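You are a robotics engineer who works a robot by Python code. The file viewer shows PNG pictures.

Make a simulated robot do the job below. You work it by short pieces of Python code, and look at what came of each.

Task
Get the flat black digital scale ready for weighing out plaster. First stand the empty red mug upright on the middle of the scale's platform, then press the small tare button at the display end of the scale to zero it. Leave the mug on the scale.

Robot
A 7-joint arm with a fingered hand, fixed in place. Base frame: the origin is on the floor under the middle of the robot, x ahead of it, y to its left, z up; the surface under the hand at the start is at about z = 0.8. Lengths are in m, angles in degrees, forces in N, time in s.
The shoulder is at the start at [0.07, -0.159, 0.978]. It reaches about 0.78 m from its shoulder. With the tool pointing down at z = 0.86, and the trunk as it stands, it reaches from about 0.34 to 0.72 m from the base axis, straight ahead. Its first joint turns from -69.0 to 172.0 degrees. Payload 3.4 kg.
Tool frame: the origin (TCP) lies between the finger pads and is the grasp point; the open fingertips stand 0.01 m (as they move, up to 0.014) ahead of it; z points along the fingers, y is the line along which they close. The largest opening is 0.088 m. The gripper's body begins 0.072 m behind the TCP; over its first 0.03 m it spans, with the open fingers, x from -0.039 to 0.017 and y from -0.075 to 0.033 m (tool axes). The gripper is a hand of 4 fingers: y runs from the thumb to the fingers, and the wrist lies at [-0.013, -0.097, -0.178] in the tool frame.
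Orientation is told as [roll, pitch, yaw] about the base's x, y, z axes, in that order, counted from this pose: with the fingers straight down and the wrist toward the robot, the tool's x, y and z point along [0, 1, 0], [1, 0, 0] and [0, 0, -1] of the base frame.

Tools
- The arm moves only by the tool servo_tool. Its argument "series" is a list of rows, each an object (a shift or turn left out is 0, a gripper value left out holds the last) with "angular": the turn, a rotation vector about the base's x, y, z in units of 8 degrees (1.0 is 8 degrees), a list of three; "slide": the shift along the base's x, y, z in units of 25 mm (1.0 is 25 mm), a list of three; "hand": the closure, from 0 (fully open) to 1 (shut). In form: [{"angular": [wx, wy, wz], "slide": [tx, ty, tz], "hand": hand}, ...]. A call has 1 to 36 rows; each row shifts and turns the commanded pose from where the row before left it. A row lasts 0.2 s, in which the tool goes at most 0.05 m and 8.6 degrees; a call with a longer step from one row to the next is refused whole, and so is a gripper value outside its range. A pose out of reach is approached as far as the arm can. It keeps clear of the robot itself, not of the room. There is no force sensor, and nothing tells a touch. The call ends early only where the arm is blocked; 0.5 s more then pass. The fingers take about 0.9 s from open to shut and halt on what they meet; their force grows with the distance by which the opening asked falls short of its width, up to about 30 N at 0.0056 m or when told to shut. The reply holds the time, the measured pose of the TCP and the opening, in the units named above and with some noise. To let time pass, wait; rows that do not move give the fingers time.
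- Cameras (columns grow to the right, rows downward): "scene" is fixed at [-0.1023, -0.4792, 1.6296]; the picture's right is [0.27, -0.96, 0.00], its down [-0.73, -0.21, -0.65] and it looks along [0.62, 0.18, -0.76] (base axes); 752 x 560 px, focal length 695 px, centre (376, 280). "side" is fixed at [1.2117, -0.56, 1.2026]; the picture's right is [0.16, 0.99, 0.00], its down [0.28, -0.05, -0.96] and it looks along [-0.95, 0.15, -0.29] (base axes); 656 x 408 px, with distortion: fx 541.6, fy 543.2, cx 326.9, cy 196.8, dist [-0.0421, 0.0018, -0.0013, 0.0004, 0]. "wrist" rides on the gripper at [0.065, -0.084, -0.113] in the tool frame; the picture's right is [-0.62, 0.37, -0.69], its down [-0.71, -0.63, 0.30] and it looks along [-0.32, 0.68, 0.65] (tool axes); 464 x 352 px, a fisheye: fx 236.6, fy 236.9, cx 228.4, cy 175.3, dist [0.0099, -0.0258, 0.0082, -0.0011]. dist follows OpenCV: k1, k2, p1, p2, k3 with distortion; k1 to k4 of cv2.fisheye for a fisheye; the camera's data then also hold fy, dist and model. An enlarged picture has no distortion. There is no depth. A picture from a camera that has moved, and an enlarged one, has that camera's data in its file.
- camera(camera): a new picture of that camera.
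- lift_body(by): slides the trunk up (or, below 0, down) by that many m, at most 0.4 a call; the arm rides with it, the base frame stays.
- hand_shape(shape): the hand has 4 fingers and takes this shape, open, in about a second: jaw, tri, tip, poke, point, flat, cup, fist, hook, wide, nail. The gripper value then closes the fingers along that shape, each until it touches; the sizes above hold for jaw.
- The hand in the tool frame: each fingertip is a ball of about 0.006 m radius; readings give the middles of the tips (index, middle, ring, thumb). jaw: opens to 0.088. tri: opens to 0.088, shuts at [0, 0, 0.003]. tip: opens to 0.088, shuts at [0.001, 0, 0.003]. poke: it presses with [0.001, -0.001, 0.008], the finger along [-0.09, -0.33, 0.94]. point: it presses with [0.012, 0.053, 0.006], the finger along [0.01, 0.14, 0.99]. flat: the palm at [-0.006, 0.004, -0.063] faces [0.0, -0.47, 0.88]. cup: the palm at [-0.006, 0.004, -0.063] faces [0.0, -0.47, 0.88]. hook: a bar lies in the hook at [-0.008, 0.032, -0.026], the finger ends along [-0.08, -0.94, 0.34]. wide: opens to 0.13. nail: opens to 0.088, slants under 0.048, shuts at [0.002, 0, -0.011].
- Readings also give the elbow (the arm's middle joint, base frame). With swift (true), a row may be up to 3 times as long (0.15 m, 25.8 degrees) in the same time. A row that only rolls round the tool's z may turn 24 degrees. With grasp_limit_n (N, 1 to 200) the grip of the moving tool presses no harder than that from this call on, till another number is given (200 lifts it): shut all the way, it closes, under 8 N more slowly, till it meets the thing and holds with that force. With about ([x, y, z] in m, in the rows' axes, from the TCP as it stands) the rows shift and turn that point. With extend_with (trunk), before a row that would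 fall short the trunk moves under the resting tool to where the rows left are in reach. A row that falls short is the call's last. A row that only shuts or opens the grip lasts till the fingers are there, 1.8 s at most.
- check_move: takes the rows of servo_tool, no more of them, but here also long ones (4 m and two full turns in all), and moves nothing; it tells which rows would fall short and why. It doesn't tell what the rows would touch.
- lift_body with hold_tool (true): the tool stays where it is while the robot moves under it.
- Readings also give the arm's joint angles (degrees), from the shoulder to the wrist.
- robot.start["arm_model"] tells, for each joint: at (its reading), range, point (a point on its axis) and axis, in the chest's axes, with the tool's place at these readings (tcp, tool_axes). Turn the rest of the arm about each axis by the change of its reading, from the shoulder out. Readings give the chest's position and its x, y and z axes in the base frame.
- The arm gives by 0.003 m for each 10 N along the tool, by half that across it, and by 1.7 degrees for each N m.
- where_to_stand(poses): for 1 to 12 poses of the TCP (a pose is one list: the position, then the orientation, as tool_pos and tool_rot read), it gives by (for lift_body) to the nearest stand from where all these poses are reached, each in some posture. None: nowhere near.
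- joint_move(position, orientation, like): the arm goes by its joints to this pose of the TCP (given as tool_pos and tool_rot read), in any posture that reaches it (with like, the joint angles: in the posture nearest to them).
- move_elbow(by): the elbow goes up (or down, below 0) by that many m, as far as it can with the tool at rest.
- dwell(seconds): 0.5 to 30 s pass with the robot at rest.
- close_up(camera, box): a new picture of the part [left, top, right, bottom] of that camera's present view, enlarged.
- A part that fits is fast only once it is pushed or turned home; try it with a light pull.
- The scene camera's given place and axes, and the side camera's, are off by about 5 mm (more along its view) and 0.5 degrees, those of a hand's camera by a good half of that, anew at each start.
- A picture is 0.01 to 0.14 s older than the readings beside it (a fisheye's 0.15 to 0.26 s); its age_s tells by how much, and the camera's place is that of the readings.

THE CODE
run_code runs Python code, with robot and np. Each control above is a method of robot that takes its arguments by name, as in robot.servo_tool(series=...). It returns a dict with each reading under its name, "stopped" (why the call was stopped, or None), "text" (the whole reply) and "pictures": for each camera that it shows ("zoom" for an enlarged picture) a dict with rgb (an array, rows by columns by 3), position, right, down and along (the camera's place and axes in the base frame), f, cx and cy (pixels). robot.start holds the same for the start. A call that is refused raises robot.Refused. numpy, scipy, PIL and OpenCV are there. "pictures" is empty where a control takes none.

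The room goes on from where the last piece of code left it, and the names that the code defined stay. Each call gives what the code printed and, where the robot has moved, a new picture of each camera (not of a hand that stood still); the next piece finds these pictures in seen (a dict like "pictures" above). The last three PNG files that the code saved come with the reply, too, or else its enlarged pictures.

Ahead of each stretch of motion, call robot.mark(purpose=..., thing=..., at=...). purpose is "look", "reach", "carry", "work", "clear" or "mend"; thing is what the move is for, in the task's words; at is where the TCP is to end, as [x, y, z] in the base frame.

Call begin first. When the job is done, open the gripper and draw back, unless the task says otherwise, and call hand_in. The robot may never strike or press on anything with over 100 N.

Request:
begin()

```text
The code runs in /workdir/runs/start0.
t: 0.0
tool_pos: [0.5187, -0.1804, 1.063]
tool_rot: [0.0, 0.0, -0.1]
finger_gap: 0.0874
shape: jaw
fingertips: [[0.005, 0.0489, 0.0015], [-0.0088, 0.0497, 0.0033], [-0.0232, 0.0494, 0.0005], [0.0004, -0.0502, 0.0017]]
joint angles: [169.6, -16.0, -22.2, 91.5, 35.4, -51.1, -28.4]
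elbow: [0.1434, -0.0924, 1.239]
trunk travel left (down, up): [-0.6, 0.24]
chest position: [0.0007, -0.0004, 0.9763]
chest axes: [[1.0, 0.0, -0.0003], [0.0, 1.0, 0.0007], [0.0003, -0.0007, 1.0]]
at 0 s; pictures: scene, wrist, side
```

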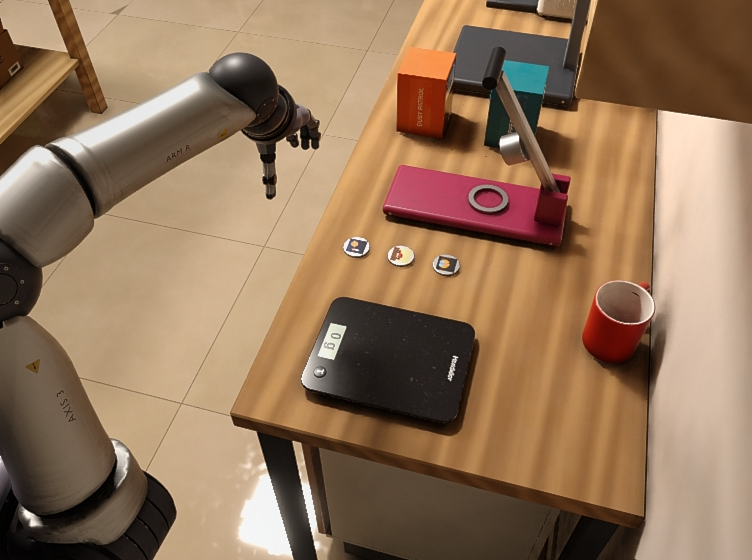

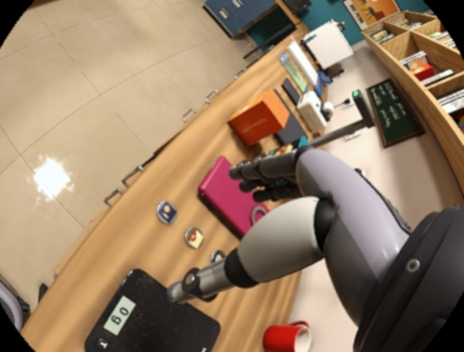

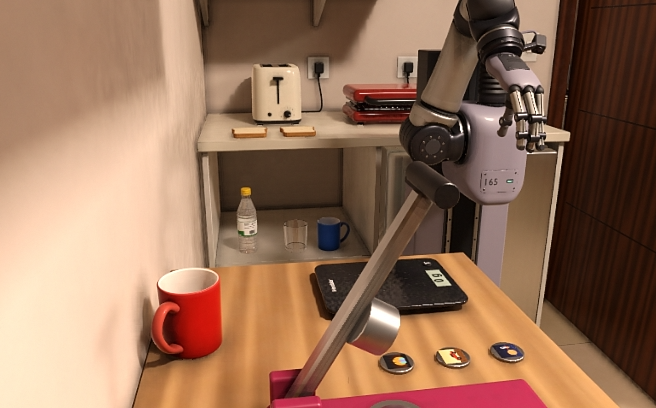

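```python
print(robot.start.keys())
for k,v in robot.start.items():
    if k not in('pictures',): print(k,v)
for c,p in robot.start['pictures'].items():
    print(c,{k:v for k,v in p.items() if k!='rgb'})
from PIL import Image
def zoom(cam,box,name):
    r=robot.close_up(camera=cam,box=box)
    p=r['pictures']['zoom']
    Image.fromarray(p['rgb']).save(name)
    print(name,p['rgb'].shape,{k:v for k,v in p.items() if k!='rgb'})
    return p
zs=zoom('scene',[290,280,490,440],'zs.png')
zm=zoom('scene',[560,260,680,380],'zm.png')
zm2=zoom('side',[130,250,250,370],'zm2.png')
```

```text
dict_keys(['stopped', 'text', 't', 'tool_pos', 'tool_rot', 'finger_gap', 'shape', 'fingertips', 'joint angles', 'elbow', 'trunk travel left (down, up)', 'chest position', 'chest axes', 'pictures', 'arm_model'])
stopped None
text t: 0.0
tool_pos: [0.5187, -0.1804, 1.063]
tool_rot: [0.0, 0.0, -0.1]
finger_gap: 0.0874
shape: jaw
fingertips: [[0.005, 0.0489, 0.0015], [-0.0088, 0.0497, 0.0033], [-0.0232, 0.0494, 0.0005], [0.0004, -0.0502, 0.0017]]
joint angles: [169.6, -16.0, -22.2, 91.5, 35.4, -51.1, -28.4]
elbow: [0.1434, -0.0924, 1.239]
trunk travel left (down, up): [-0.6, 0.24]
chest position: [0.0007, -0.0004, 0.9763]
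chest axes: [[1.0, 0.0, -0.0003], [0.0, 1.0, 0.0007], [0.0003, -0.0007, 1.0]]
t 0.0
tool_pos [0.5187, -0.1804, 1.063]
tool_rot [0.0, 0.0, -0.1]
finger_gap 0.0874
shape jaw
fingertips [[0.005, 0.0489, 0.0015], [-0.0088, 0.0497, 0.0033], [-0.0232, 0.0494, 0.0005], [0.0004, -0.0502, 0.0017]]
joint angles [169.6, -16.0, -22.2, 91.5, 35.4, -51.1, -28.4]
elbow [0.1434, -0.0924, 1.239]
trunk travel left (down, up) [-0.6, 0.24]
chest position [0.0007, -0.0004, 0.9763]
chest axes [[1.0, 0.0, -0.0003], [0.0, 1.0, 0.0007], [0.0003, -0.0007, 1.0]]
arm_model {'at': [169.6, -16.04, -22.21, 91.5, 35.45, -51.11, -28.42], 'range': [[-66.0, 170.0], [-23.0, 147.0], [-147.0, 147.0], [2.0, 144.0], [-164.0, 164.0], [-115.0, 115.0], [-172.0, 172.0]], 'point': [[0.0697, -0.0914, 0.0004], [0.0697, -0.1581, 0.0004], [0.0842, -0.1348, 0.0797], [0.1447, -0.0909, 0.2629], [0.2368, -0.118, 0.2816], [0.4206, -0.1916, 0.264], [0.4537, -0.1916, 0.2201]], 'axis': [[0.0, -1.0, 0.0007], [0.9836, -0.0001, -0.1803], [0.1732, 0.2771, 0.9451], [0.3257, 0.8895, -0.3205], [0.9246, -0.3705, -0.0886], [-0.3799, -0.8797, -0.2859], [0.6023, -0.0006, -0.7983]], 'slides': [False, False, False, False, False, False, False], 'tcp': [0.5175, -0.1791, 0.0862], 'tool_axes': [[0.0, 1.0, -0.0008], [1.0, 0.0, 0.0006], [0.0006, -0.0008, -1.0]]}
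scene {'position': array([-0.1023, -0.4792,  1.6296]), 'right': array([ 0.2715, -0.9624,  0.    ]), 'down': array([-0.7333, -0.2069, -0.6477]), 'along': array([ 0.6234,  0.1759, -0.7619]), 'f': 695.1, 'cx': 376.0, 'cy': 280.0, 'age_s': 0.044}
wrist {'position': array([ 0.4331, -0.1154,  1.1757]), 'right': array([ 0.3678, -0.6208,  0.6923]), 'down': array([-0.6303, -0.7139, -0.3053]), 'along': array([ 0.6838, -0.324 , -0.6538]), 'f': 236.6, 'cx': 228.4, 'cy': 175.3, 'fy': 236.9, 'dist': array([ 0.0099, -0.0258,  0.0082, -0.0011]), 'model': 'fisheye', 'age_s': 0.21}
side {'position': array([ 1.2117, -0.56  ,  1.2026]), 'right': array([0.1568, 0.9876, 0.    ]), 'down': array([ 0.2838, -0.0451, -0.9578]), 'along': array([-0.946 ,  0.1502, -0.2874]), 'f': 541.6, 'cx': 326.9, 'cy': 196.8, 'fy': 543.2, 'dist': array([-0.0421,  0.0018, -0.0013,  0.0004,  0.    ]), 'model': 'radial', 'age_s': 0.044}
zs.png (560, 752, 3) {'position': array([-0.1023, -0.4792,  1.6296]), 'right': array([ 0.2715, -0.9624,  0.    ]), 'down': array([-0.7333, -0.2069, -0.6477]), 'along': array([ 0.6234,  0.1759, -0.7619]), 'f': 2433.0, 'cx': 327.0, 'cy': 0.0, 'age_s': 0.044}
zm.png (560, 752, 3) {'position': array([-0.1023, -0.4792,  1.6296]), 'right': array([ 0.2715, -0.9624,  0.    ]), 'down': array([-0.7333, -0.2069, -0.6477]), 'along': array([ 0.6234,  0.1759, -0.7619]), 'f': 3244.0, 'cx': -762.7, 'cy': 93.3, 'age_s': 0.044}
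zm2.png (412, 656, 3) {'position': array([ 1.2117, -0.56  ,  1.2026]), 'right': array([0.1568, 0.9876, 0.    ]), 'down': array([ 0.2838, -0.0451, -0.9578]), 'along': array([-0.946 ,  0.1502, -0.2874]), 'f': 1832.9, 'cx': 795.2, 'cy': -180.0, 'age_s': 0.044}
at 0 s; pictures: zs.png, zm.png, zm2.png
```

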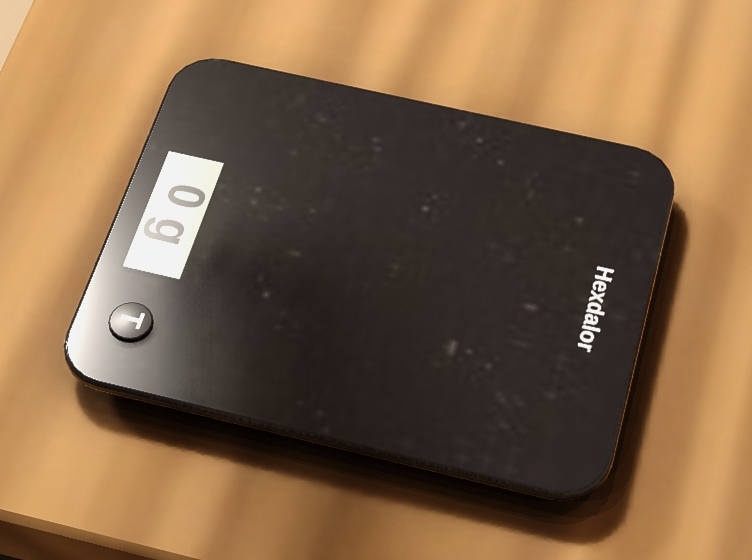

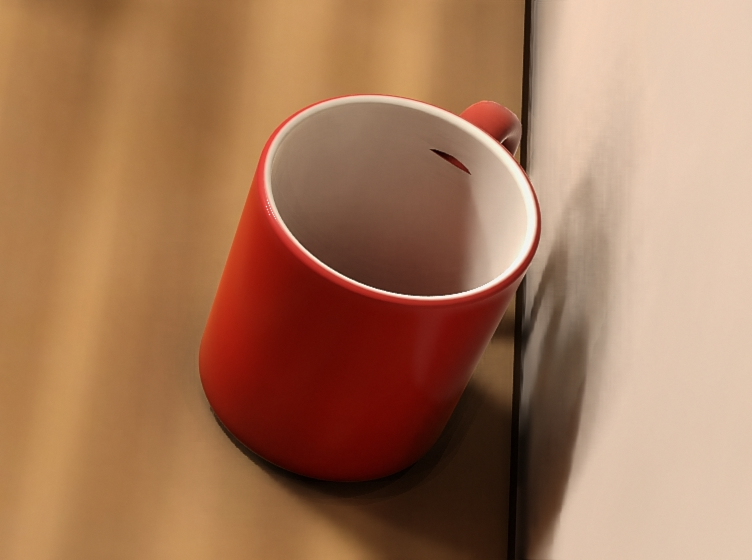

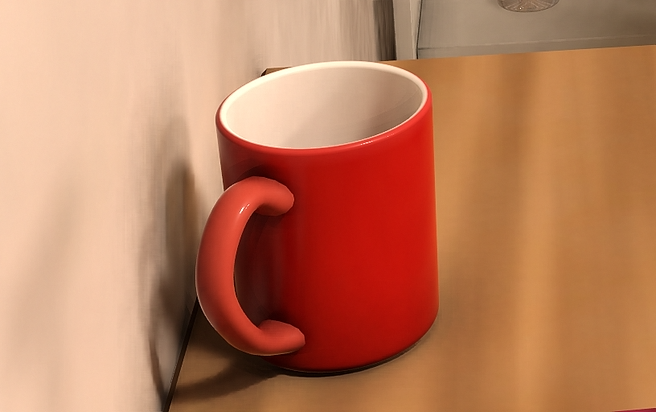

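```python
zs2=zoom('side',[305,240,475,330],'zs2.png')
zb=zoom('scene',[295,315,365,395],'zb.png')
zb2=zoom('side',[400,250,475,300],'zb2.png')
def ray(p,u,v):
    d=p['right']*(u-p['cx'])/p['f']+p['down']*(v-p['cy'])/p.get('fy',p['f'])+p['along']
    return p['position'],d/np.linalg.norm(d)
def onz(p,u,v,z):
    o,d=ray(p,u,v); return o+d*(z-o[2])/d[2]
def tri(*rs):
    A=np.zeros((3,3));b=np.zeros(3)
    for o,d in rs:
        M=np.eye(3)-np.outer(d,d);A+=M;b+=M@o
    x=np.linalg.solve(A,b)
    return x,[float(np.linalg.norm(np.cross(x-o,d))) for o,d in rs]
def proj(p,X):
    q=np.asarray(X)-p['position']
    z=q@p['along']
    return np.stack([p['cx']+p['f']*(q@p['right'])/z,p['cy']+p.get('fy',p['f'])*(q@p['down'])/z],-1)
```

```text
zs2.png (412, 656, 3) {'position': array([ 1.2117, -0.56  ,  1.2026]), 'right': array([0.1568, 0.9876, 0.    ]), 'down': array([ 0.2838, -0.0451, -0.9578]), 'along': array([-0.946 ,  0.1502, -0.2874]), 'f': 2078.4, 'cx': 84.2, 'cy': -133.6, 'age_s': 0.044}
zb.png (560, 752, 3) {'position': array([-0.1023, -0.4792,  1.6296]), 'right': array([ 0.2715, -0.9624,  0.    ]), 'down': array([-0.7333, -0.2069, -0.6477]), 'along': array([ 0.6234,  0.1759, -0.7619]), 'f': 4866.0, 'cx': 698.0, 'cy': -245.0, 'age_s': 0.044}
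zb2.png (412, 656, 3) {'position': array([ 1.2117, -0.56  ,  1.2026]), 'right': array([0.1568, 0.9876, 0.    ]), 'down': array([ 0.2838, -0.0451, -0.9578]), 'along': array([-0.946 ,  0.1502, -0.2874]), 'f': 4428.2, 'cx': -579.5, 'cy': -434.8, 'age_s': 0.044}
at 0 s; pictures: zs2.png, zb.png, zb2.png
```

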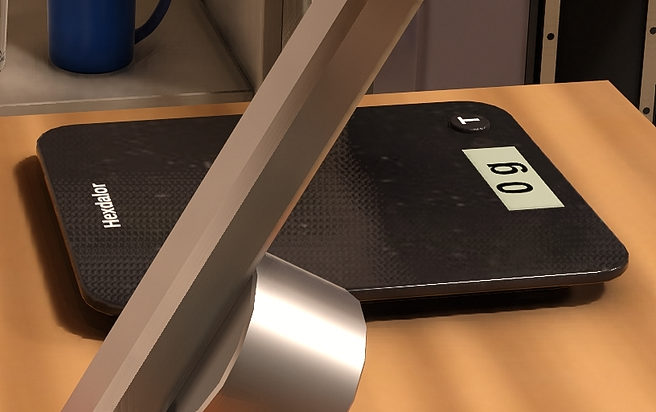

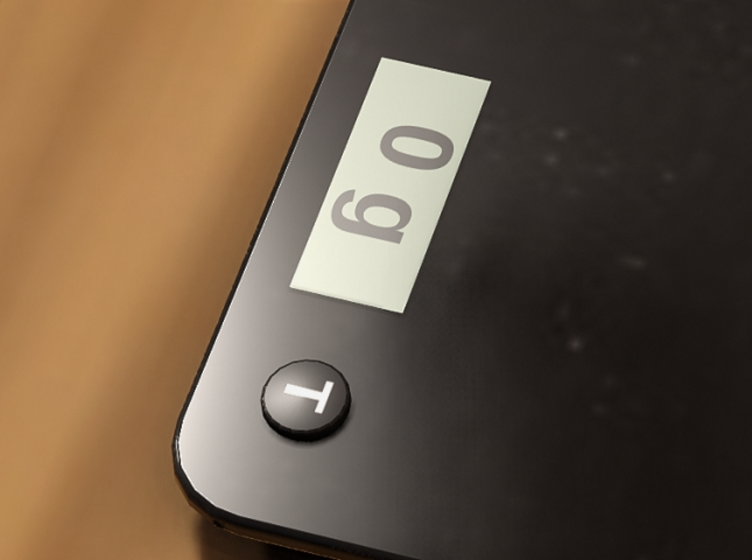

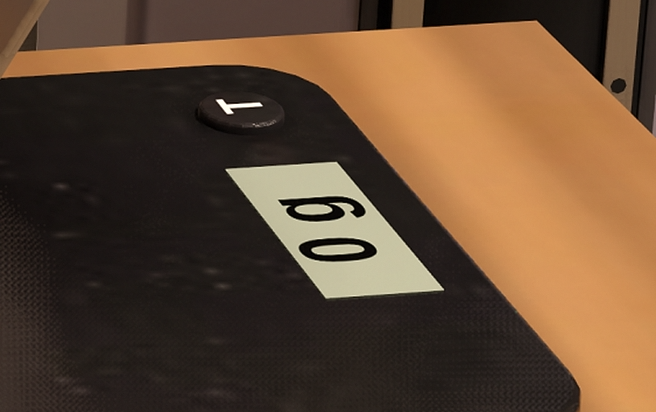

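```python
S=robot.start['pictures']['scene'];D=robot.start['pictures']['side']
pairs={'d1':((381,58),(443,290)),'d2':((491,81),(327,298)),'d3':((403,313),(226,168)),'d4':((290,287),(337,162)),'btn':((306,397),(240,106))}
for k,(a,b) in pairs.items():
    print(k,tri(ray(zb,*a),ray(zb2,*b)))
print('table corner',tri(ray(S,231,414),ray(zb2,538,20)))
print('H',tri(ray(zs,606,269),ray(zs2,113,226)))
print('r',tri(ray(zs,585,350),ray(zs2,98,184)))
print('rim c',tri(ray(zm,399,198),ray(zm2,324,107)))
zc=zoom('scene',[330,220,480,290],'zc.png')
zc2=zoom('side',[370,325,540,390],'zc2.png')
```

```text
d1 (array([ 0.46687268, -0.24535424,  0.81784537]), [0.005391473893911958, 0.005391473893911849])
d2 (array([ 0.46707381, -0.26916223,  0.81816103]), [0.005474473942878994, 0.0054744739428788875])
d3 (array([ 0.40704051, -0.26925815,  0.81860514]), [0.00571078098979206, 0.005710780989791981])
d4 (array([ 0.40725557, -0.24536249,  0.81819453]), [0.005769045788801792, 0.005769045788801769])
btn (array([ 0.38177685, -0.25758171,  0.82070981]), [0.0056796309804779425, 0.005679630980477943])
table corner (array([ 0.29915979, -0.15626683,  0.79888376]), [0.007142542365273826, 0.007142542365273676])
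H (array([ 0.45596068, -0.43298043,  0.8195338 ]), [0.004792231716657688, 0.004792231716657715])
r (array([ 0.41642526, -0.43265399,  0.81966138]), [0.00482384349906535, 0.004823843499065365])
rim c (array([ 0.55018668, -0.64061145,  0.89605863]), [0.0028975751431543047, 0.002897575143154248])
zc.png (560, 752, 3) {'position': array([-0.1023, -0.4792,  1.6296]), 'right': array([ 0.2715, -0.9624,  0.    ]), 'down': array([-0.7333, -0.2069, -0.6477]), 'along': array([ 0.6234,  0.1759, -0.7619]), 'f': 3485.0, 'cx': 230.6, 'cy': 405.3, 'age_s': 0.044}
zc2.png (412, 656, 3) {'position': array([ 1.2117, -0.56  ,  1.2026]), 'right': array([0.1568, 0.9876, 0.    ]), 'down': array([ 0.2838, -0.0451, -0.9578]), 'along': array([-0.946 ,  0.1502, -0.2874]), 'f': 2058.8, 'cx': -164.5, 'cy': -409.4, 'age_s': 0.044}
at 0 s; pictures: zc.png, zc2.png
```

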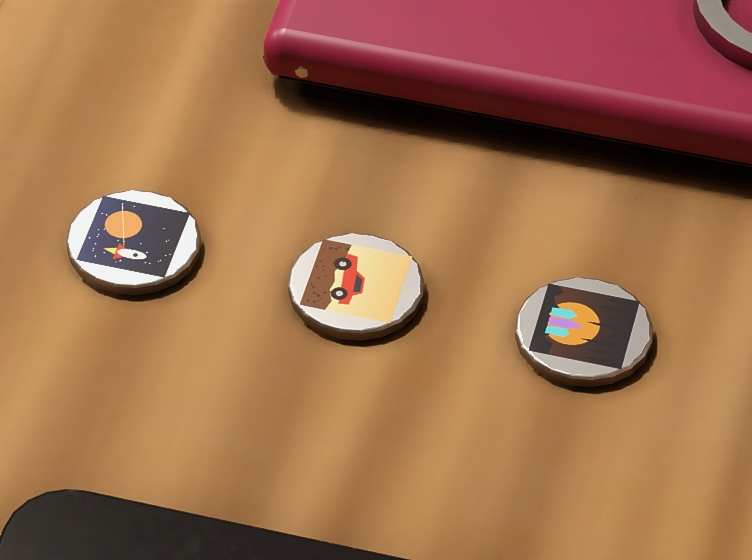

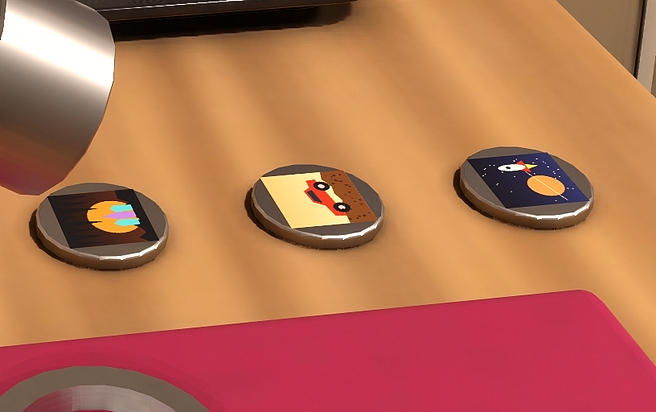

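```python
from scipy.spatial.transform import Rotation as Rot
import cv2
R0=np.array([[0,1,0],[1,0,0],[0,0,-1.]]).T
def Rt(rpy): return Rot.from_euler('xyz',rpy,degrees=True).as_matrix()@R0
def tips(r): return np.array(r['tool_pos'])+np.array(r['fingertips'])@Rt(r['tool_rot']).T
T0=tips(robot.start);print(T0)
zf=zoom('scene',[240,100,350,210],'zf.png')
zf2=zoom('side',[480,80,570,170],'zf2.png')
print(proj(zf,T0));print(proj(zf2,T0))
zw=zoom('wrist',[70,250,230,352],'zw.png')
```

```text
[[ 0.56760865 -0.17548535  1.0615    ]
 [ 0.56838457 -0.18928673  1.0597    ]
 [ 0.56805943 -0.20368618  1.0625    ]
 [ 0.46850077 -0.17991239  1.0613    ]]
zf.png (560, 752, 3) {'position': array([-0.1023, -0.4792,  1.6296]), 'right': array([ 0.2715, -0.9624,  0.    ]), 'down': array([-0.7333, -0.2069, -0.6477]), 'along': array([ 0.6234,  0.1759, -0.7619]), 'f': 3538.9, 'cx': 788.4, 'cy': 916.4, 'age_s': 0.044}
zf2.png (412, 656, 3) {'position': array([ 1.2117, -0.56  ,  1.2026]), 'right': array([0.1568, 0.9876, 0.    ]), 'down': array([ 0.2838, -0.0451, -0.9578]), 'along': array([-0.946 ,  0.1502, -0.2874]), 'f': 2458.2, 'cx': -577.6, 'cy': 532.9, 'age_s': 0.044}
[[356.10045145 187.68041566]
 [408.68857655 200.74400331]
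 [460.86916117 202.39637678]
 [228.79209342 443.67631284]]
[[390.76467345 307.1332097 ]
 [346.82823977 315.34571082]
 [300.39911827 307.08915105]
 [216.99326932 248.25230176]]
zw.png (464, 464, 3) {'position': array([ 0.4331, -0.1154,  1.1757]), 'right': array([ 0.3678, -0.6208,  0.6923]), 'down': array([-0.6303, -0.7139, -0.3053]), 'along': array([ 0.6838, -0.324 , -0.6538]), 'f': 431.4, 'cx': 460.2, 'cy': -95.1, 'age_s': 0.21}
at 0 s; pictures: zf.png, zf2.png, zw.png
```

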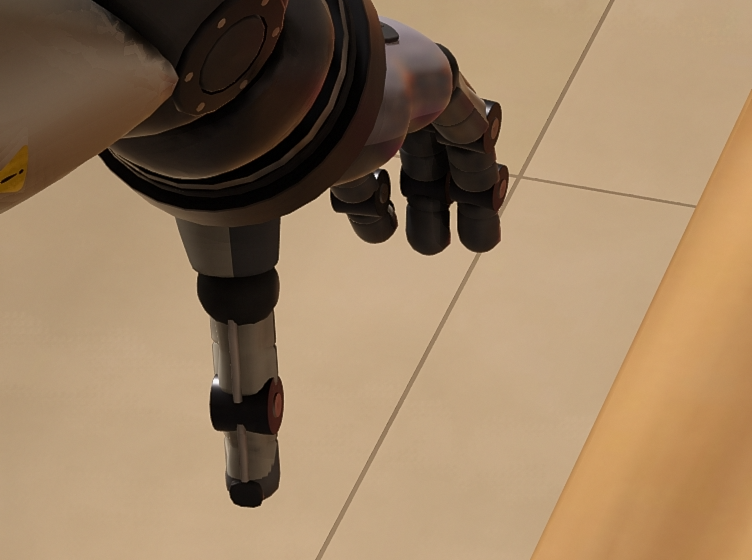

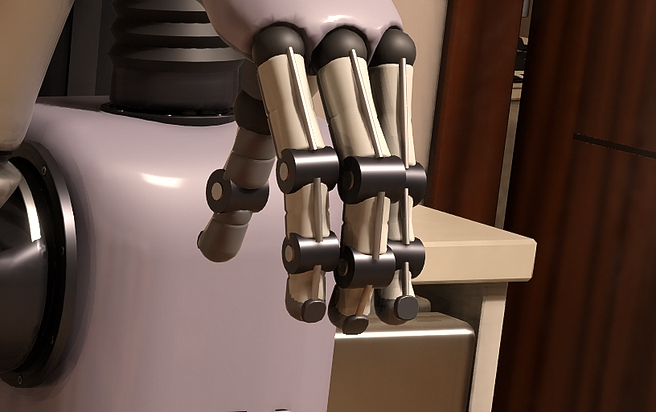

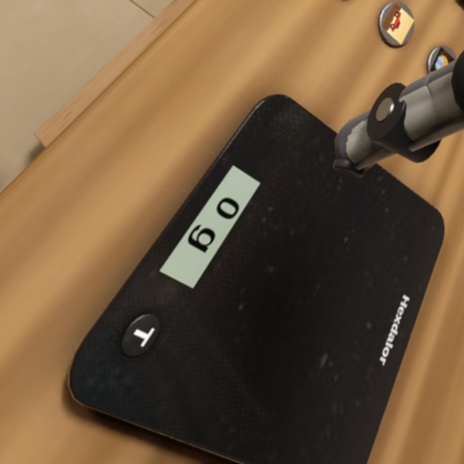

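```python
from scipy.optimize import least_squares
W=robot.start['pictures']['wrist']
obs=[] # (cam, pic, name, uv)
def add(cam,p,d):
    for k,v in d.items(): obs.append((cam,p,k,np.array(v,float)))
add('scene',zb,{k:v[0] for k,v in pairs.items()});add('side',zb2,{k:v[1] for k,v in pairs.items()})
add('scene',zs,{'H':(606,269),'r':(585,350)});add('side',zs2,{'H':(113,226),'r':(98,184)})
add('scene',S,{'tc':(231,414)});add('side',zb2,{'tc':(538,20)})
add('scene',zc,{'pl':(123,224),'w1':(343,263),'w2':(339,293),'q1':(548,284),'q2':(639,302),'q3':(621,369),'q4':(529,349)})
add('side',zc2,{'pl':(546,187),'w1':(342,207),'w2':(322,186),'q1':(157,240),'q2':(70,248),'q3':(49,197),'q4':(134,189)})
add('w0',zw,{'d1':(233,165),'d2':(260,183),'d3':(193,289),'d4':(160,272),'btn':(141,334),'H':(405,297),'r':(382,364)})
add('scene',zf,{'f0':(375,221),'f1':(428,233),'f2':(479,231),'f3':(250,478)})
add('side',zf2,{'f0':(395,304),'f1':(349,314),'f2':(304,302),'f3':(219,243)})
known={f'f{i}':T0[i] for i in range(4)}
def corr(p,c):
    q=dict(p);M=np.array([p['right'],p['down'],p['along']]).T
    q['position']=p['position']+M@c[:3]
    M2=M@Rot.from_rotvec(c[3:]).as_matrix()
    q['right'],q['down'],q['along']=M2.T
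    return q
cams=['scene','side','w0']
def solve():
    names=sorted({o[2] for o in obs if o[2] not in known})
    X0=[tri(*[ray(o[1],*o[3]) for o in obs if o[2]==n])[0] for n in names]
    def unpack(x):
        C={c:x[6*i:6*i+6] for i,c in enumerate(cams)}
        P=dict(zip(names,x[6*len(cams):].reshape(-1,3)));P.update(known);return C,P
    def res(x):
        C,P=unpack(x);r=[]
        for cam,p,n,uv in obs:
            s=1.5 if n not in known else p['f']*0.0012
            r+=list((proj(corr(p,C[cam]),P[n])-uv)/s)
        for c in cams:
            k=0.6 if c=='w0' else 1
            r+=list(C[c][:3]/(k*np.array([.004,.004,.007])))+list(C[c][3:]/(k*np.radians(.4)))
        for g in (['d1','d2','d3','d4','H','r'],['pl','w1','w2','q1','q2','q3','q4']):
            z=np.array([P[n][2] for n in g]);r+=list((z-z.mean())/0.0004)
        return np.array(r)
    s=least_squares(res,np.r_[np.zeros(6*len(cams)),np.ravel(X0)])
    return (*unpack(s.x),s)
C,P,s=solve()
np.set_printoptions(precision=4,suppress=True)
print(s.cost)
for c in C: print(c,C[c][:3],np.degrees(C[c][3:]))
for n in P: print(n,P[n])
print('rim',tri(ray(corr(zm,C['scene']),399,198),ray(corr(zm2,C['side']),324,107)))
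```

```text
8.772419959883562
scene [-0.0019 -0.003  -0.0009] [ 0.2377 -0.2556  0.4618]
side [ 0.0013 -0.0003 -0.0003] [-0.1592 -0.1494 -0.1621]
w0 [ 0.0013 -0.0033  0.0013] [0.1136 0.1606 0.0105]
H [ 0.4603 -0.4293  0.8196]
btn [ 0.3854 -0.2538  0.8218]
d1 [ 0.4703 -0.2417  0.8195]
d2 [ 0.4706 -0.2655  0.8196]
d3 [ 0.4105 -0.2656  0.8197]
d4 [ 0.4106 -0.2417  0.8196]
pl [ 0.6451 -0.2251  0.8062]
q1 [ 0.6549 -0.365   0.8064]
q2 [ 0.6549 -0.3945  0.8064]
q3 [ 0.6257 -0.3943  0.8063]
q4 [ 0.626  -0.3646  0.8065]
r [ 0.4206 -0.429   0.8196]
tc [ 0.3024 -0.1518  0.8008]
w1 [ 0.6466 -0.2988  0.8064]
w2 [ 0.6337 -0.3007  0.8064]
f0 [ 0.5676 -0.1755  1.0615]
f1 [ 0.5684 -0.1893  1.0597]
f2 [ 0.5681 -0.2037  1.0625]
f3 [ 0.4685 -0.1799  1.0613]
rim (array([ 0.5553, -0.6375,  0.8952]), [0.00033860895755829406, 0.00033860895755832355])
at 0 s; pictures: none, as the robot has not moved
```

```python
cs=lambda p:corr(p,C['scene']); cd=lambda p:corr(p,C['side'])
rimS=[(258,175),(275,128),(320,101),(370,94),(430,103),(490,133),(528,180),(541,225),(528,268),(490,295),(430,305),(370,298),(310,267),(270,222)]
rimD=[(216,118),(232,92),(280,69),(340,60),(390,64),(422,79),(432,96),(410,125),(360,146),(300,154),(250,149),(225,136)]
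def rr(x):
    r=[]
    for p,L in((cs(zm),rimS),(cd(zm2),rimD)):
        for uv in L: r.append(np.linalg.norm(onz(p,*uv,x[2])[:2]-x[:2])-x[3])
    return r
m=least_squares(rr,[.555,-.637,.895,.04]);print(m.x,np.round(m.fun,4))
mug=m.x
# scale edges
for nm,L in {'+x':[(230,60),(430,103),(635,147)],'-y':[(672,200),(640,340),(610,470)],'-x':[(100,383),(330,441),(550,496)],'+y':[(170,88),(120,210),(68,338)]}.items():
    print(nm,[onz(cs(zs),*uv,0.8196)[:2] for uv in L])
print('wall/table edge',[onz(cs(S),*uv,0.8)[:2] for uv in [(643,520),(650,380),(657,115)]])
print('handle',tri(ray(cs(zm),487,103),ray(cd(zm2),245,180)))
def overlay(p,pts,name):
    im=p['rgb'].copy()
    for L in pts:
        uv=proj(p,np.array(L))
        for a in uv: cv2.circle(im,(int(round(a[0])),int(round(a[1]))),1,(0,255,0),-1)
    Image.fromarray(im).save(name)
def circ(c,z,r): 
    t=np.linspace(0,2*np.pi,60);return np.c_[c[0]+r*np.cos(t),c[1]+r*np.sin(t),z+0*t]
overlay(cs(zm),[circ(mug,mug[2],mug[3]),circ(mug,.803,mug[3])],'o1.png')
overlay(cd(zm2),[circ(mug,mug[2],mug[3]),circ(mug,.803,mug[3])],'o2.png')
zz=zoom('scene',[470,0,752,260],'zz.png')
```

```text
[ 0.5548 -0.6371  0.8961  0.0401] [ 0.0001  0.0003 -0.0003 -0.0007 -0.0004  0.     -0.0009 -0.0006 -0.0001
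 -0.0006 -0.0011 -0.      0.0002  0.0003 -0.      0.0002  0.0011  0.0008
  0.0004 -0.0006 -0.0003 -0.0004  0.0003  0.0008  0.0012  0.0004]
+x [array([ 0.5243, -0.2519]), array([ 0.524 , -0.3407]), array([ 0.5237, -0.429 ])]
-y [array([ 0.5009, -0.4488]), array([ 0.4308, -0.4488]), array([ 0.3711, -0.4487])]
-x [array([ 0.3565, -0.2506]), array([ 0.3553, -0.3436]), array([ 0.3543, -0.4293])]
+y [array([ 0.5028, -0.2317]), array([ 0.4366, -0.2316]), array([ 0.3726, -0.2317])]
wall/table edge [array([ 0.2994, -0.6939]), array([ 0.5069, -0.6977]), array([ 1.1409, -0.6976])]
handle (array([ 0.6029, -0.6615,  0.8912]), [0.00017344201938247986, 0.00017344201938268423])
zz.png (560, 752, 3) {'position': array([-0.1023, -0.4792,  1.6296]), 'right': array([ 0.2715, -0.9624,  0.    ]), 'down': array([-0.7333, -0.2069, -0.6477]), 'along': array([ 0.6234,  0.1759, -0.7619]), 'f': 1497.2, 'cx': -57.8, 'cy': 603.1, 'age_s': 0.044}
at 0 s; pictures: o1.png, o2.png, zz.png
```

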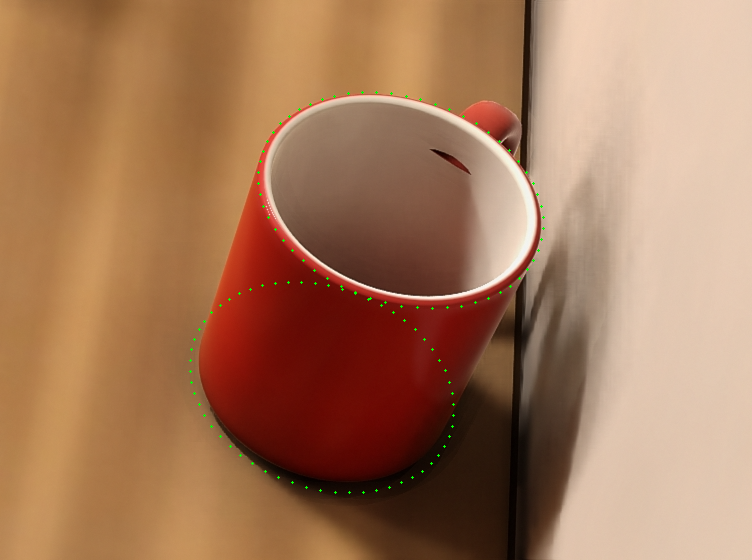

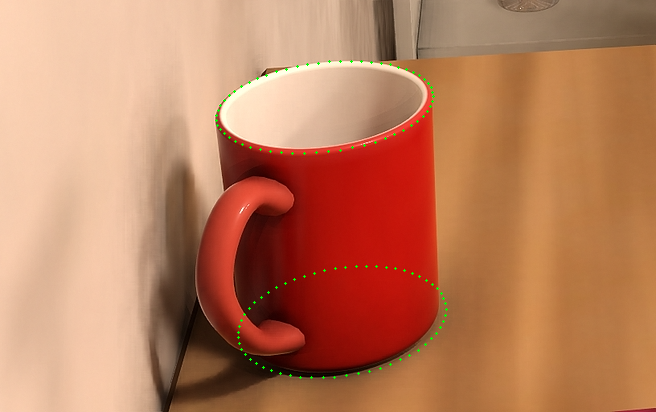

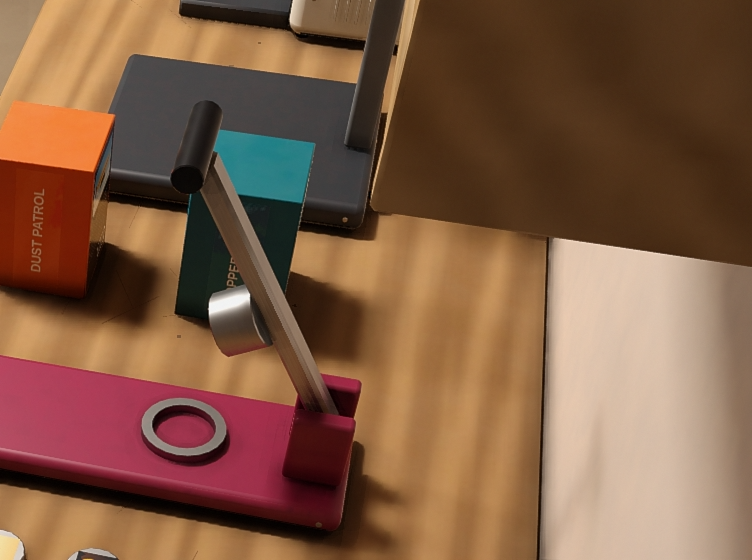

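```python
def cyl(o,d,c,r,far=False):
    a=d[:2]@d[:2];b=2*d[:2]@(o[:2]-c[:2]);cc=(o[:2]-c[:2])@(o[:2]-c[:2])-r*r
    t=(-b+(1 if far else -1)*np.sqrt(b*b-4*a*cc))/(2*a);X=o+t*d
    return X,np.degrees(np.arctan2(X[1]-c[1],X[0]-c[0]))
print(cyl(*ray(cd(zm2),275,198),mug,.0395),cyl(*ray(cd(zm2),283,337),mug,.0395),cyl(*ray(cs(zm),450,161),mug,.036,True))
tp=np.array(robot.start['tool_pos'])
for n,a,b in [('ringPIP',(478,125),(306,171)),('ringDIP',(482,190),(309,253)),('ringtip',(479,231),(304,302)),('thball',(238,293),(252,110)),('thIP',(247,404),(238,192)),('thtip',(250,478),(219,243))]:
    X,e=tri(ray(cs(zf),*a),ray(cd(zf2),*b));print(n,R0.T@(X-tp),e[0])
print('lever',tri(ray(cs(S),490,82),ray(cd(D),413,173)),tri(ray(cs(S),498,52),ray(cd(D),449,196)))
zsh=zoom('wrist',[330,0,464,200],'zsh.png')
zh=zoom('side',[400,0,580,170],'zh.png')
```

```text
(array([ 0.5908, -0.6534,  0.8769]), np.float64(-24.33260705363264)) (array([ 0.59  , -0.6552,  0.8187]), np.float64(-27.126024847698083)) (array([ 0.5865, -0.6542,  0.8809]), np.float64(-28.361966491787413))
ringPIP [-0.0261  0.0467 -0.0364] 0.0009080483859615465
ringDIP [-0.0243  0.05   -0.0137] 0.0008238771715736806
ringtip [-0.0232  0.0495  0.    ] 7.480310205109644e-05
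thball [ 0.0014 -0.0386 -0.0437] 0.000909527189016115
thIP [ 0.0014 -0.0443 -0.0161] 0.00023458296958926331
thtip [ 0.0002 -0.051   0.0014] 2.123559209878877e-05
lever (array([ 0.7418, -0.4023,  1.0789]), [0.0021123196381201284, 0.002112319638120231]) (array([ 0.8207, -0.3993,  1.0793]), [0.00034974682046991375, 0.00034974682047015764])
zsh.png (464, 464, 3) {'position': array([ 0.4331, -0.1154,  1.1757]), 'right': array([ 0.3678, -0.6208,  0.6923]), 'down': array([-0.6303, -0.7139, -0.3053]), 'along': array([ 0.6838, -0.324 , -0.6538]), 'f': 200.8, 'cx': 33.1, 'cy': 430.5, 'age_s': 0.21}
zh.png (412, 656, 3) {'position': array([ 1.2117, -0.56  ,  1.2026]), 'right': array([0.1568, 0.9876, 0.    ]), 'down': array([ 0.2838, -0.0451, -0.9578]), 'along': array([-0.946 ,  0.1502, -0.2874]), 'f': 1297.0, 'cx': -66.8, 'cy': 475.6, 'age_s': 0.044}
at 0 s; pictures: zsh.png, zh.png
```

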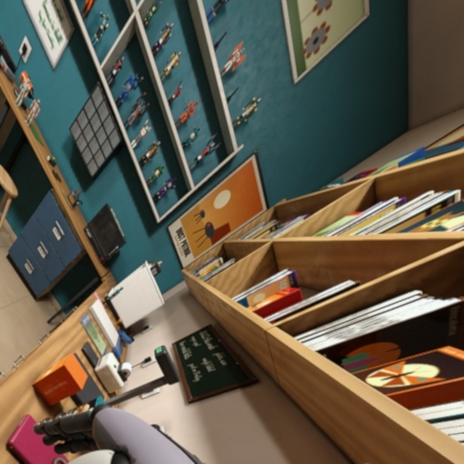

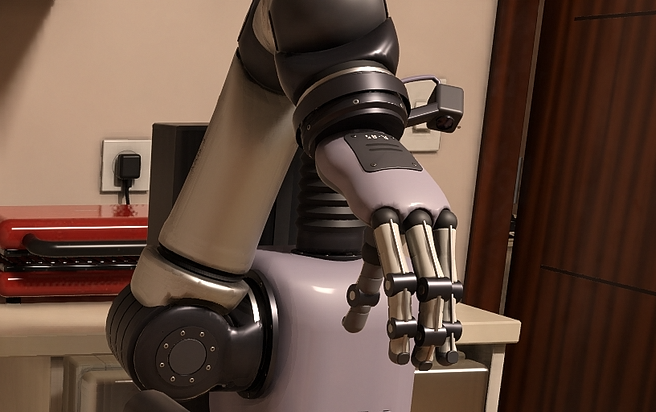

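```python
o1,da=ray(zsh,183,273);_,db=ray(zsh,300,357);_,dc=ray(zsh,450,462)
for d_ in (db,dc):
    n=np.cross(da,d_);o,d=ray(cs(S),581,97);t=n@(o1-o)/(n@d);print('shelf corner',o+t*d)
def Rg(yaw,lean,pitch=0):
    return Rot.from_euler('z',yaw,degrees=True).as_matrix()@Rot.from_euler('x',-lean,degrees=True).as_matrix()@Rot.from_euler('y',pitch,degrees=True).as_matrix()@R0
def rpy(R): return Rot.from_matrix(R@R0.T).as_euler('xyz',degrees=True)
def rows_to(p0,Ra,p1,Rb,n,hand=None):
    w=Rot.from_matrix(Rb@Ra.T).as_rotvec(degrees=True)/n/8
    s=(np.array(p1)-np.array(p0))/n/.025
    return [dict(angular=w.tolist(),slide=s.tolist(),**({} if hand is None else {'hand':hand})) for _ in range(n)]
Rs=Rt(robot.start['tool_rot'])
for yaw,lean in [(20,25),(20,35),(20,45),(25,35),(15,35)]:
    R=Rg(yaw,lean);g=np.array([mug[0],mug[1],.872])+R[:,0]*.0045
    pre=g-R[:,2]*.08
    put=g+np.array([.4395-mug[0],-.343-mug[1],.0196])
    print(yaw,lean,rpy(R),'z',R[:,2],'wrist',g+R@[-.013,-.097,-.178],'cam',g+R@[.065,-.084,-.113])
    print(robot.check_move(series=rows_to(tp,Rs,pre,R,10)+rows_to(pre,R,g,R,3)+rows_to(g,R,put+[0,0,.03],R,6)+rows_to(put+[0,0,.03],R,put,R,1))['text'])
```

```text
shelf corner [ 0.3476 -0.5023  1.3369]
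shelf corner [ 0.3445 -0.5021  1.339 ]
20 25 [-25.   0.  20.] z [ 0.1445 -0.3971 -0.9063] wrist [ 0.4406 -0.6069  1.0369] cam [ 0.438  -0.5618  0.945 ]
would fall short: row 13 (row 13: the arm is stretched; short by 0.027 m and 0.0 degrees; another posture of the arm reaches the last pose; with extend_with the robot looks for a place from which the rows are in reach)
fingertips at the last pose, as now bent (base frame): [[0.482, -0.318, 0.886], [0.488, -0.33, 0.891], [0.492, -0.341, 0.9], [0.391, -0.356, 0.889]]
20 35 [-35.   0.  20.] z [ 0.1962 -0.539  -0.8192] wrist [ 0.4311 -0.5809  1.0227] cam [ 0.4342 -0.5515  0.9247]
every row is in reach
fingertips at the last pose, as now bent (base frame): [[0.482, -0.319, 0.885], [0.487, -0.33, 0.892], [0.491, -0.34, 0.903], [0.391, -0.357, 0.889]]
20 45 [-45.   0.  20.] z [ 0.2418 -0.6645 -0.7071] wrist [ 0.4227 -0.5577  1.0039] cam [ 0.4317 -0.5446  0.9028]
every row is in reach
fingertips at the last pose, as now bent (base frame): [[0.483, -0.321, 0.883], [0.488, -0.331, 0.892], [0.49, -0.338, 0.904], [0.391, -0.358, 0.888]]
25 35 [-35.   0.  25.] z [ 0.2424 -0.5198 -0.8192] wrist [ 0.4267 -0.5919  1.0227] cam [ 0.4272 -0.5623  0.9247]
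every row is in reach
fingertips at the last pose, as now bent (base frame): [[0.48, -0.316, 0.885], [0.486, -0.327, 0.892], [0.491, -0.335, 0.903], [0.392, -0.361, 0.889]]
15 35 [-35.   0.  15.] z [ 0.1485 -0.554  -0.8192] wrist [ 0.4365 -0.5704  1.0227] cam [ 0.4422 -0.5413  0.9247]
would fall short: row 18 (row 18: joint 1 at its end (1 is at the shoulder); short by 0.053 m and 0.0 degrees; another posture of the arm reaches the last pose; with extend_with the robot looks for a place from which the rows are in reach)
fingertips at the last pose, as now bent (base frame): [[0.484, -0.324, 0.885], [0.488, -0.335, 0.892], [0.491, -0.345, 0.903], [0.39, -0.353, 0.889]]
at 0 s; pictures: scene, wrist, side
```

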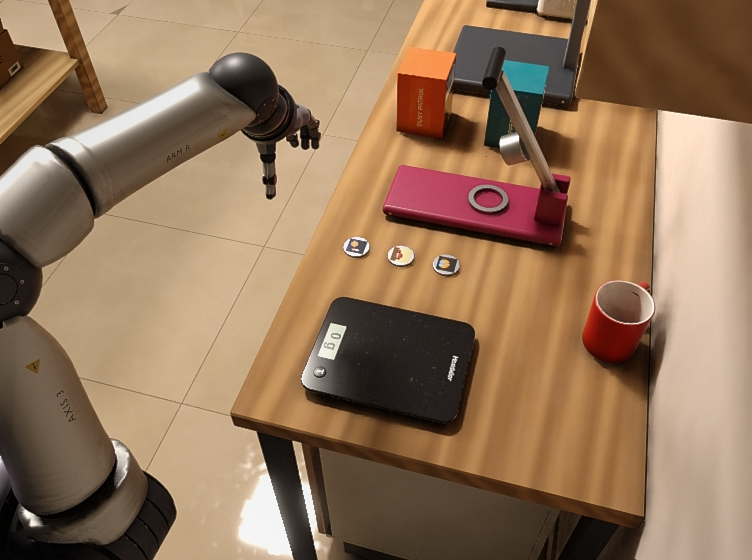

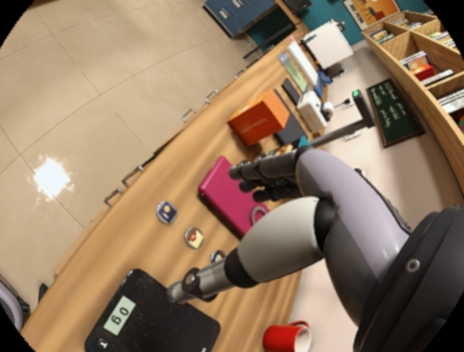

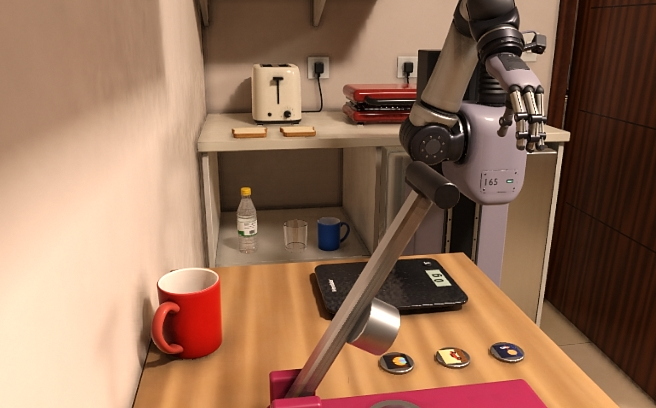

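```python
AM=robot.start['arm_model']
chest=np.array(robot.start['chest position'])
def fk(q):
    R=np.eye(3);t=np.zeros(3);pts=[]
    for qi,a,p,ax in zip(q,AM['at'],AM['point'],AM['axis']):
        p=np.array(p);ax=np.array(ax)/np.linalg.norm(ax)
        pts.append(R@p+t+chest)
        Ri=Rot.from_rotvec(ax*np.radians(qi-a)).as_matrix()
        t=R@(p-Ri@p)+t;R=R@Ri
    return R@AM['tcp']+t+chest,R@np.array(AM['tool_axes']).T,pts
lo,hi=np.array(AM['range']).T
def ik(p,R,q0,q1=None):
    def f(q):
        pp,RR,_=fk(q)
        r=np.r_[(pp-p)*1000,Rot.from_matrix(RR@R.T).as_rotvec(degrees=True)*3,(q-q0)*0.002]
        return r if q1 is None else np.r_[r,q[0]-q1]
    s=least_squares(f,np.clip(q0,lo+.01,hi-.01),bounds=(lo,hi));return s.x,np.linalg.norm(s.fun[:6])
q0=np.array(AM['at'])
for nm,p,R in [('grasp',[.554,-.634,.87],Rg(22,35)),('grasp40',[.554,-.634,.87],Rg(22,40)),('put22',[.44,-.34,.89],Rg(22,35)),('put40',[.44,-.34,.89],Rg(40,35)),('put0',[.44,-.34,.89],Rg(0,35)),('press',[.385,-.254,.83],Rg(0,0)),('press30',[.385,-.254,.83],Rg(30,0))]:
    print(nm)
    for q1 in (169,150,130,110,90):
        q,e=ik(np.array(p),R,q0,q1);print('  ',np.round(q),round(e,2),fk(q)[2][3])
```

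```text
grasp
   [143.  60.   0.  54. -20. -26. -84.] 18.82 [ 0.1765 -0.4009  1.0718]
   [137.  57.   0.  48.  -9. -30. -89.] 10.33 [ 0.1951 -0.3931  1.0686]
   [129.  54.  -0.  39.   1. -36. -93.] 1.09 [ 0.2158 -0.3851  1.0576]
   [ 110.   33.  -64.   38.   95.  -55. -115.] 0.0 [ 0.282  -0.3322  1.0407]
   [  90.   31. -104.   38.  141.  -69. -107.] 0.0 [ 0.2951 -0.3273  0.984 ]
grasp40
   [146.  62.   0.  58. -28. -21. -80.] 15.82 [ 0.1679 -0.4048  1.0709]
   [140.  58.   0.  53. -16. -24. -88.] 7.06 [ 0.1862 -0.3968  1.0706]
   [ 130.   43.  -27.   47.   45.  -32. -117.] 0.0 [ 0.2366 -0.3588  1.0831]
   [ 110.   28.  -67.   47.  104.  -53. -125.] 0.0 [ 0.2953 -0.3118  1.047 ]
   [  90.   26. -100.   47.  140.  -67. -115.] 0.0 [ 0.3104 -0.3049  0.9816]
put22
   [ 168.   -3.  -32.  132.  118.  -20. -172.] 0.51 [ 0.1511 -0.1573  1.246 ]
   [ 152.  -23.  -46.  131.  113.  -42. -152.] 0.85 [ 0.213  -0.0678  1.2014]
   [ 148.  -23.  -49.  130.  113.  -47. -151.] 8.92 [ 0.2267 -0.0689  1.1926]
   [ 143.  -23.  -54.  129.  113.  -55. -150.] 18.83 [ 0.2446 -0.0704  1.179 ]
   [ 131.  -23.  -66.  126.  114.  -70. -147.] 35.64 [ 0.2794 -0.073   1.1441]
put40
   [ 169.    4.  -37.  128.   94.  -32. -170.] 0.0 [ 0.1458 -0.1931  1.2454]
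   [ 150.  -16.  -51.  128.  104.  -58. -164.] 0.0 [ 0.2233 -0.1025  1.2059]
   [ 136.  -23.  -64.  128.  110.  -73. -160.] 4.55 [ 0.2666 -0.0725  1.1588]
   [ 122.  -23.  -75.  125.  114.  -89. -156.] 17.52 [ 0.3015 -0.0745  1.1129]
   [  82.  -23. -111.  125.  138. -115. -133.] 12.51 [ 0.3372 -0.0738  0.951 ]
put0
   [169.  -1. -20. 130.  57.  12. -90.] 0.0 [ 0.1501 -0.1611  1.2463]
   [157. -23. -33. 129. -61.  14.  42.] 2.33 [ 0.1935 -0.0633  1.2109]
   [ 156.  -23.  -35.  128.  116.  -16. -136.] 8.18 [ 0.2007 -0.0639  1.2072]
   [ 154.  -23.  -37.  127.  114.  -18. -133.] 14.3 [ 0.2082 -0.0646  1.203 ]
   [ 151.  -23.  -39.  126.  112.  -21. -130.] 20.93 [ 0.2165 -0.0655  1.1982]
press
   [ 169.   -1.  -28.  141.  104.  -21. -124.] 0.0 [ 0.1486 -0.1679  1.2466]
   [ 153.  -23.  -40.  141.  105.  -47. -112.] 1.68 [ 0.2085 -0.0657  1.2034]
   [ 149.  -23.  -43.  140.  105.  -53. -113.] 10.14 [ 0.2244 -0.067   1.1933]
   [ 144.  -23.  -48.  138.  106.  -60. -114.] 19.82 [ 0.2433 -0.0685  1.1793]
   [ 136.  -23.  -54.  137.  107.  -70. -114.] 31.82 [ 0.2674 -0.0703  1.1568]
press30
   [ 169.   12.  -31.  132.   66.  -32. -121.] 0.0 [ 0.1461 -0.2288  1.2382]
   [ 150.  -13.  -44.  132.   88.  -61. -130.] 0.0 [ 0.2264 -0.1123  1.206 ]
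   [ 136.  -23.  -56.  131.   95.  -78. -130.] 4.05 [ 0.2675 -0.0707  1.1569]
   [ 128.  -23.  -62.  129.   98.  -87. -131.] 14.68 [ 0.2894 -0.0722  1.1304]
   [ 110.  -23.  -76.  126.  106. -107. -130.] 31.38 [ 0.3245 -0.0746  1.063 ]
at 0 s; pictures: none, as the robot has not moved
```

```python
def best(p,R,dz):
    p=np.array(p)-[0,0,dz];out=[]
    for q1 in (165,150,135,120,105):
        for qs in (q0,np.array([130,20,-40,90,60,-40,-110.])):
            q,e=ik(p,R,qs,q1)
            if e<0.3: out.append((np.min(np.minimum(q-lo,hi-q)),q))
    out.sort(key=lambda a:-a[0])
    return (round(out[0][0]),np.round(out[0][1])) if out else None
for dz in (0,.08,.14):
    print('dz',dz)
    for nm,p,R in [('grasp',[.554,-.634,.87],Rg(22,37)),('put22',[.44,-.34,.89],Rg(22,37)),('put0',[.44,-.34,.89],Rg(0,37)),('put-20',[.44,-.34,.89],Rg(-20,37)),('put45',[.44,-.34,.89],Rg(45,37)),('press',[.385,-.254,.83],Rg(0,0)),('press25',[.385,-.254,.83],Rg(25,0)),('press25p',[.385,-.254,.83],Rg(25,0,15))]:
        print('  ',nm,best(p,R,dz))
```

```text
dz 0
   grasp (40, array([ 120.,   36.,  -45.,   42.,   72.,  -44., -118.]))
   put22 (0, array([ 165.,   -9.,  -34.,  133.,  121.,  -25., -172.]))
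   put0 (5, array([165., -11., -24., 130.,  22.,   8., -49.]))
   put-20 (5, array([165.,   3., -10., 123., -86., -36.,  69.]))
   put45 (2, array([ 150.,  -14.,  -52.,  128.,  103.,  -61., -170.]))
   press (3, array([ 165.,   -8.,  -30.,  141.,  103.,  -29., -119.]))
   press25 (7, array([ 150.,  -16.,  -44.,  134.,   91.,  -60., -128.]))
   press25p (5, array([165.,   4., -25., 126.,  41., -30., -84.]))
dz 0.08
   grasp (40, array([ 105.,   34.,  -51.,   42.,   97.,  -45., -129.]))
   put22 (10, array([150.,  -4., -32., 134., -33.,  37., -15.]))
   put0 (12, array([150.,  -9., -23., 132.,  11.,  23., -33.]))
   put-20 (20, array([150.,  -3., -13., 124.,  74.,  29., -82.]))
   put45 (14, array([150.,   5., -39., 130., -65.,  49., -14.]))
   press (4, array([150.,   3., -26., 140., -44.,  33.,  25.]))
   press25 (11, array([ 135.,  -11.,  -40.,  133.,  108.,  -61., -143.]))
   press25p (17, array([ 150.,    7.,  -24.,  127.,   73.,  -24., -116.]))
dz 0.14
   grasp None
   put22 (12, array([135.,  -5., -31., 132., -25.,  48., -16.]))
   put0 (10, array([135., -13., -25., 130.,   6.,  32., -18.]))
   put-20 (9, array([135., -14., -19., 122.,  58.,  23., -52.]))
   put45 (17, array([135.,   5., -38., 127., -54.,  58., -21.]))
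   press (8, array([135.,   6., -23., 136., -34.,  43.,  16.]))
   press25 (15, array([135.,  12., -28., 129., -65.,  44.,  16.]))
   press25p (20, array([ 135.,    3.,  -25.,  124.,   99.,  -30., -138.]))
at 0 s; pictures: none, as the robot has not moved
```

```python
from scipy.spatial.transform import Slerp
def bez(P_,s):
    P_=[np.array(p,float) for p in P_]
    while len(P_)>1: P_=[a*(1-s)+b*s for a,b in zip(P_[:-1],P_[1:])]
    return P_[0]
def path(ctrl,Ra,Rb,n,hand=None,rspan=(0,1),ease=True):
    ss=np.linspace(0,1,400);pts=np.array([bez(ctrl,s) for s in ss])
    L=np.r_[0,np.cumsum(np.linalg.norm(np.diff(pts,axis=0),axis=1))];L/=max(L[-1],1e-9)
    u=np.linspace(0,1,n+1)
    if ease: u=0.3*u+0.7*(3*u**2-2*u**3)
    Pp=np.array([[np.interp(a,L,pts[:,k]) for k in range(3)] for a in u])
    sl=Slerp([0,1],Rot.from_matrix([Ra,Rb]))
    RR=sl(np.clip((u-rspan[0])/(rspan[1]-rspan[0]),0,1))
    rows=[]
    for i in range(n):
        r=dict(slide=((Pp[i+1]-Pp[i])/.025).tolist(),angular=((RR[i+1]*RR[i].inv()).as_rotvec(degrees=True)/8).tolist())
        if hand is not None: r['hand']=float(hand if np.isscalar(hand) else hand[0]+(hand[1]-hand[0])*(i+1)/n)
        rows.append(r)
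    assert max(np.linalg.norm(r['slide']) for r in rows)<2.0 and max(np.linalg.norm(r['angular']) for r in rows)<1.07
    return rows
RG=Rg(25,38);lat=np.array([-np.sin(np.radians(25)),np.cos(np.radians(25)),0])
G=np.array([mug[0],mug[1],.868])+lat*.002
PRE=G-RG[:,2]*.075
r1=path([tp,PRE-RG[:,2]*.10,PRE],Rs,RG,13,rspan=(0,.9))
print(G,PRE)
for py in (25,15,5,-5,-15):
    RP=Rg(py,38);put=np.array([.4395,-.343,.868+.0196])
    rows=r1+rows_to(PRE,RG,G,RG,2)+rows_to(G,RG,G+[0,.01,.05],RG,2)+rows_to(G+[0,.01,.05],RG,put+[0,0,.03],RP,8)+rows_to(put+[0,0,.03],RP,put,RP,1)+rows_to(put,RP,put-RP[:,2]*.075,RP,2)+rows_to(put-RP[:,2]*.075,RP,[.385,-.254,.87],Rg(15,0),5)+rows_to([.385,-.254,.87],RP,[.385,-.254,.826],RP,2)
    print(py,robot.check_move(series=rows)['text'].split('\n')[0])
```

```text
[ 0.554  -0.6353  0.868 ] [ 0.5344 -0.5935  0.9271]
25 would fall short: row 28 (row 28: the arm would meet the robot's body; short by 0.029 m and 0.0 degrees; another posture of the arm reaches the last pose; with extend_with the robot looks for a place from which the rows are in reach)
15 would fall short: row 28 (row 28: the arm would meet the robot's body; short by 0.034 m and 0.0 degrees; another posture of the arm reaches the last pose; with extend_with the robot looks for a place from which the rows are in reach)
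5 would fall short: row 28, 29 (row 28: the arm would meet the robot's body; short by 0.034 m and 0.0 degrees; another posture of the arm reaches the last pose; with extend_with the robot looks for a place from which the rows are in reach)
-5 would fall short: row 28, 29, 30, 31, 32, 33 (row 28: the arm would meet the robot's body; short by 0.024 m and 0.0 degrees; another posture of the arm reaches the last pose; with extend_with the robot looks for a place from which the rows are in reach)
-15 would fall short: row 29, 30, 31, 32, 33, 34, 35 (row 29: the arm would meet the robot's body; short by 0.022 m and 10.0 degrees; another posture of the arm reaches the last pose; with extend_with the robot looks for a place from which the rows are in reach)
at 0 s; pictures: scene, wrist, side
```

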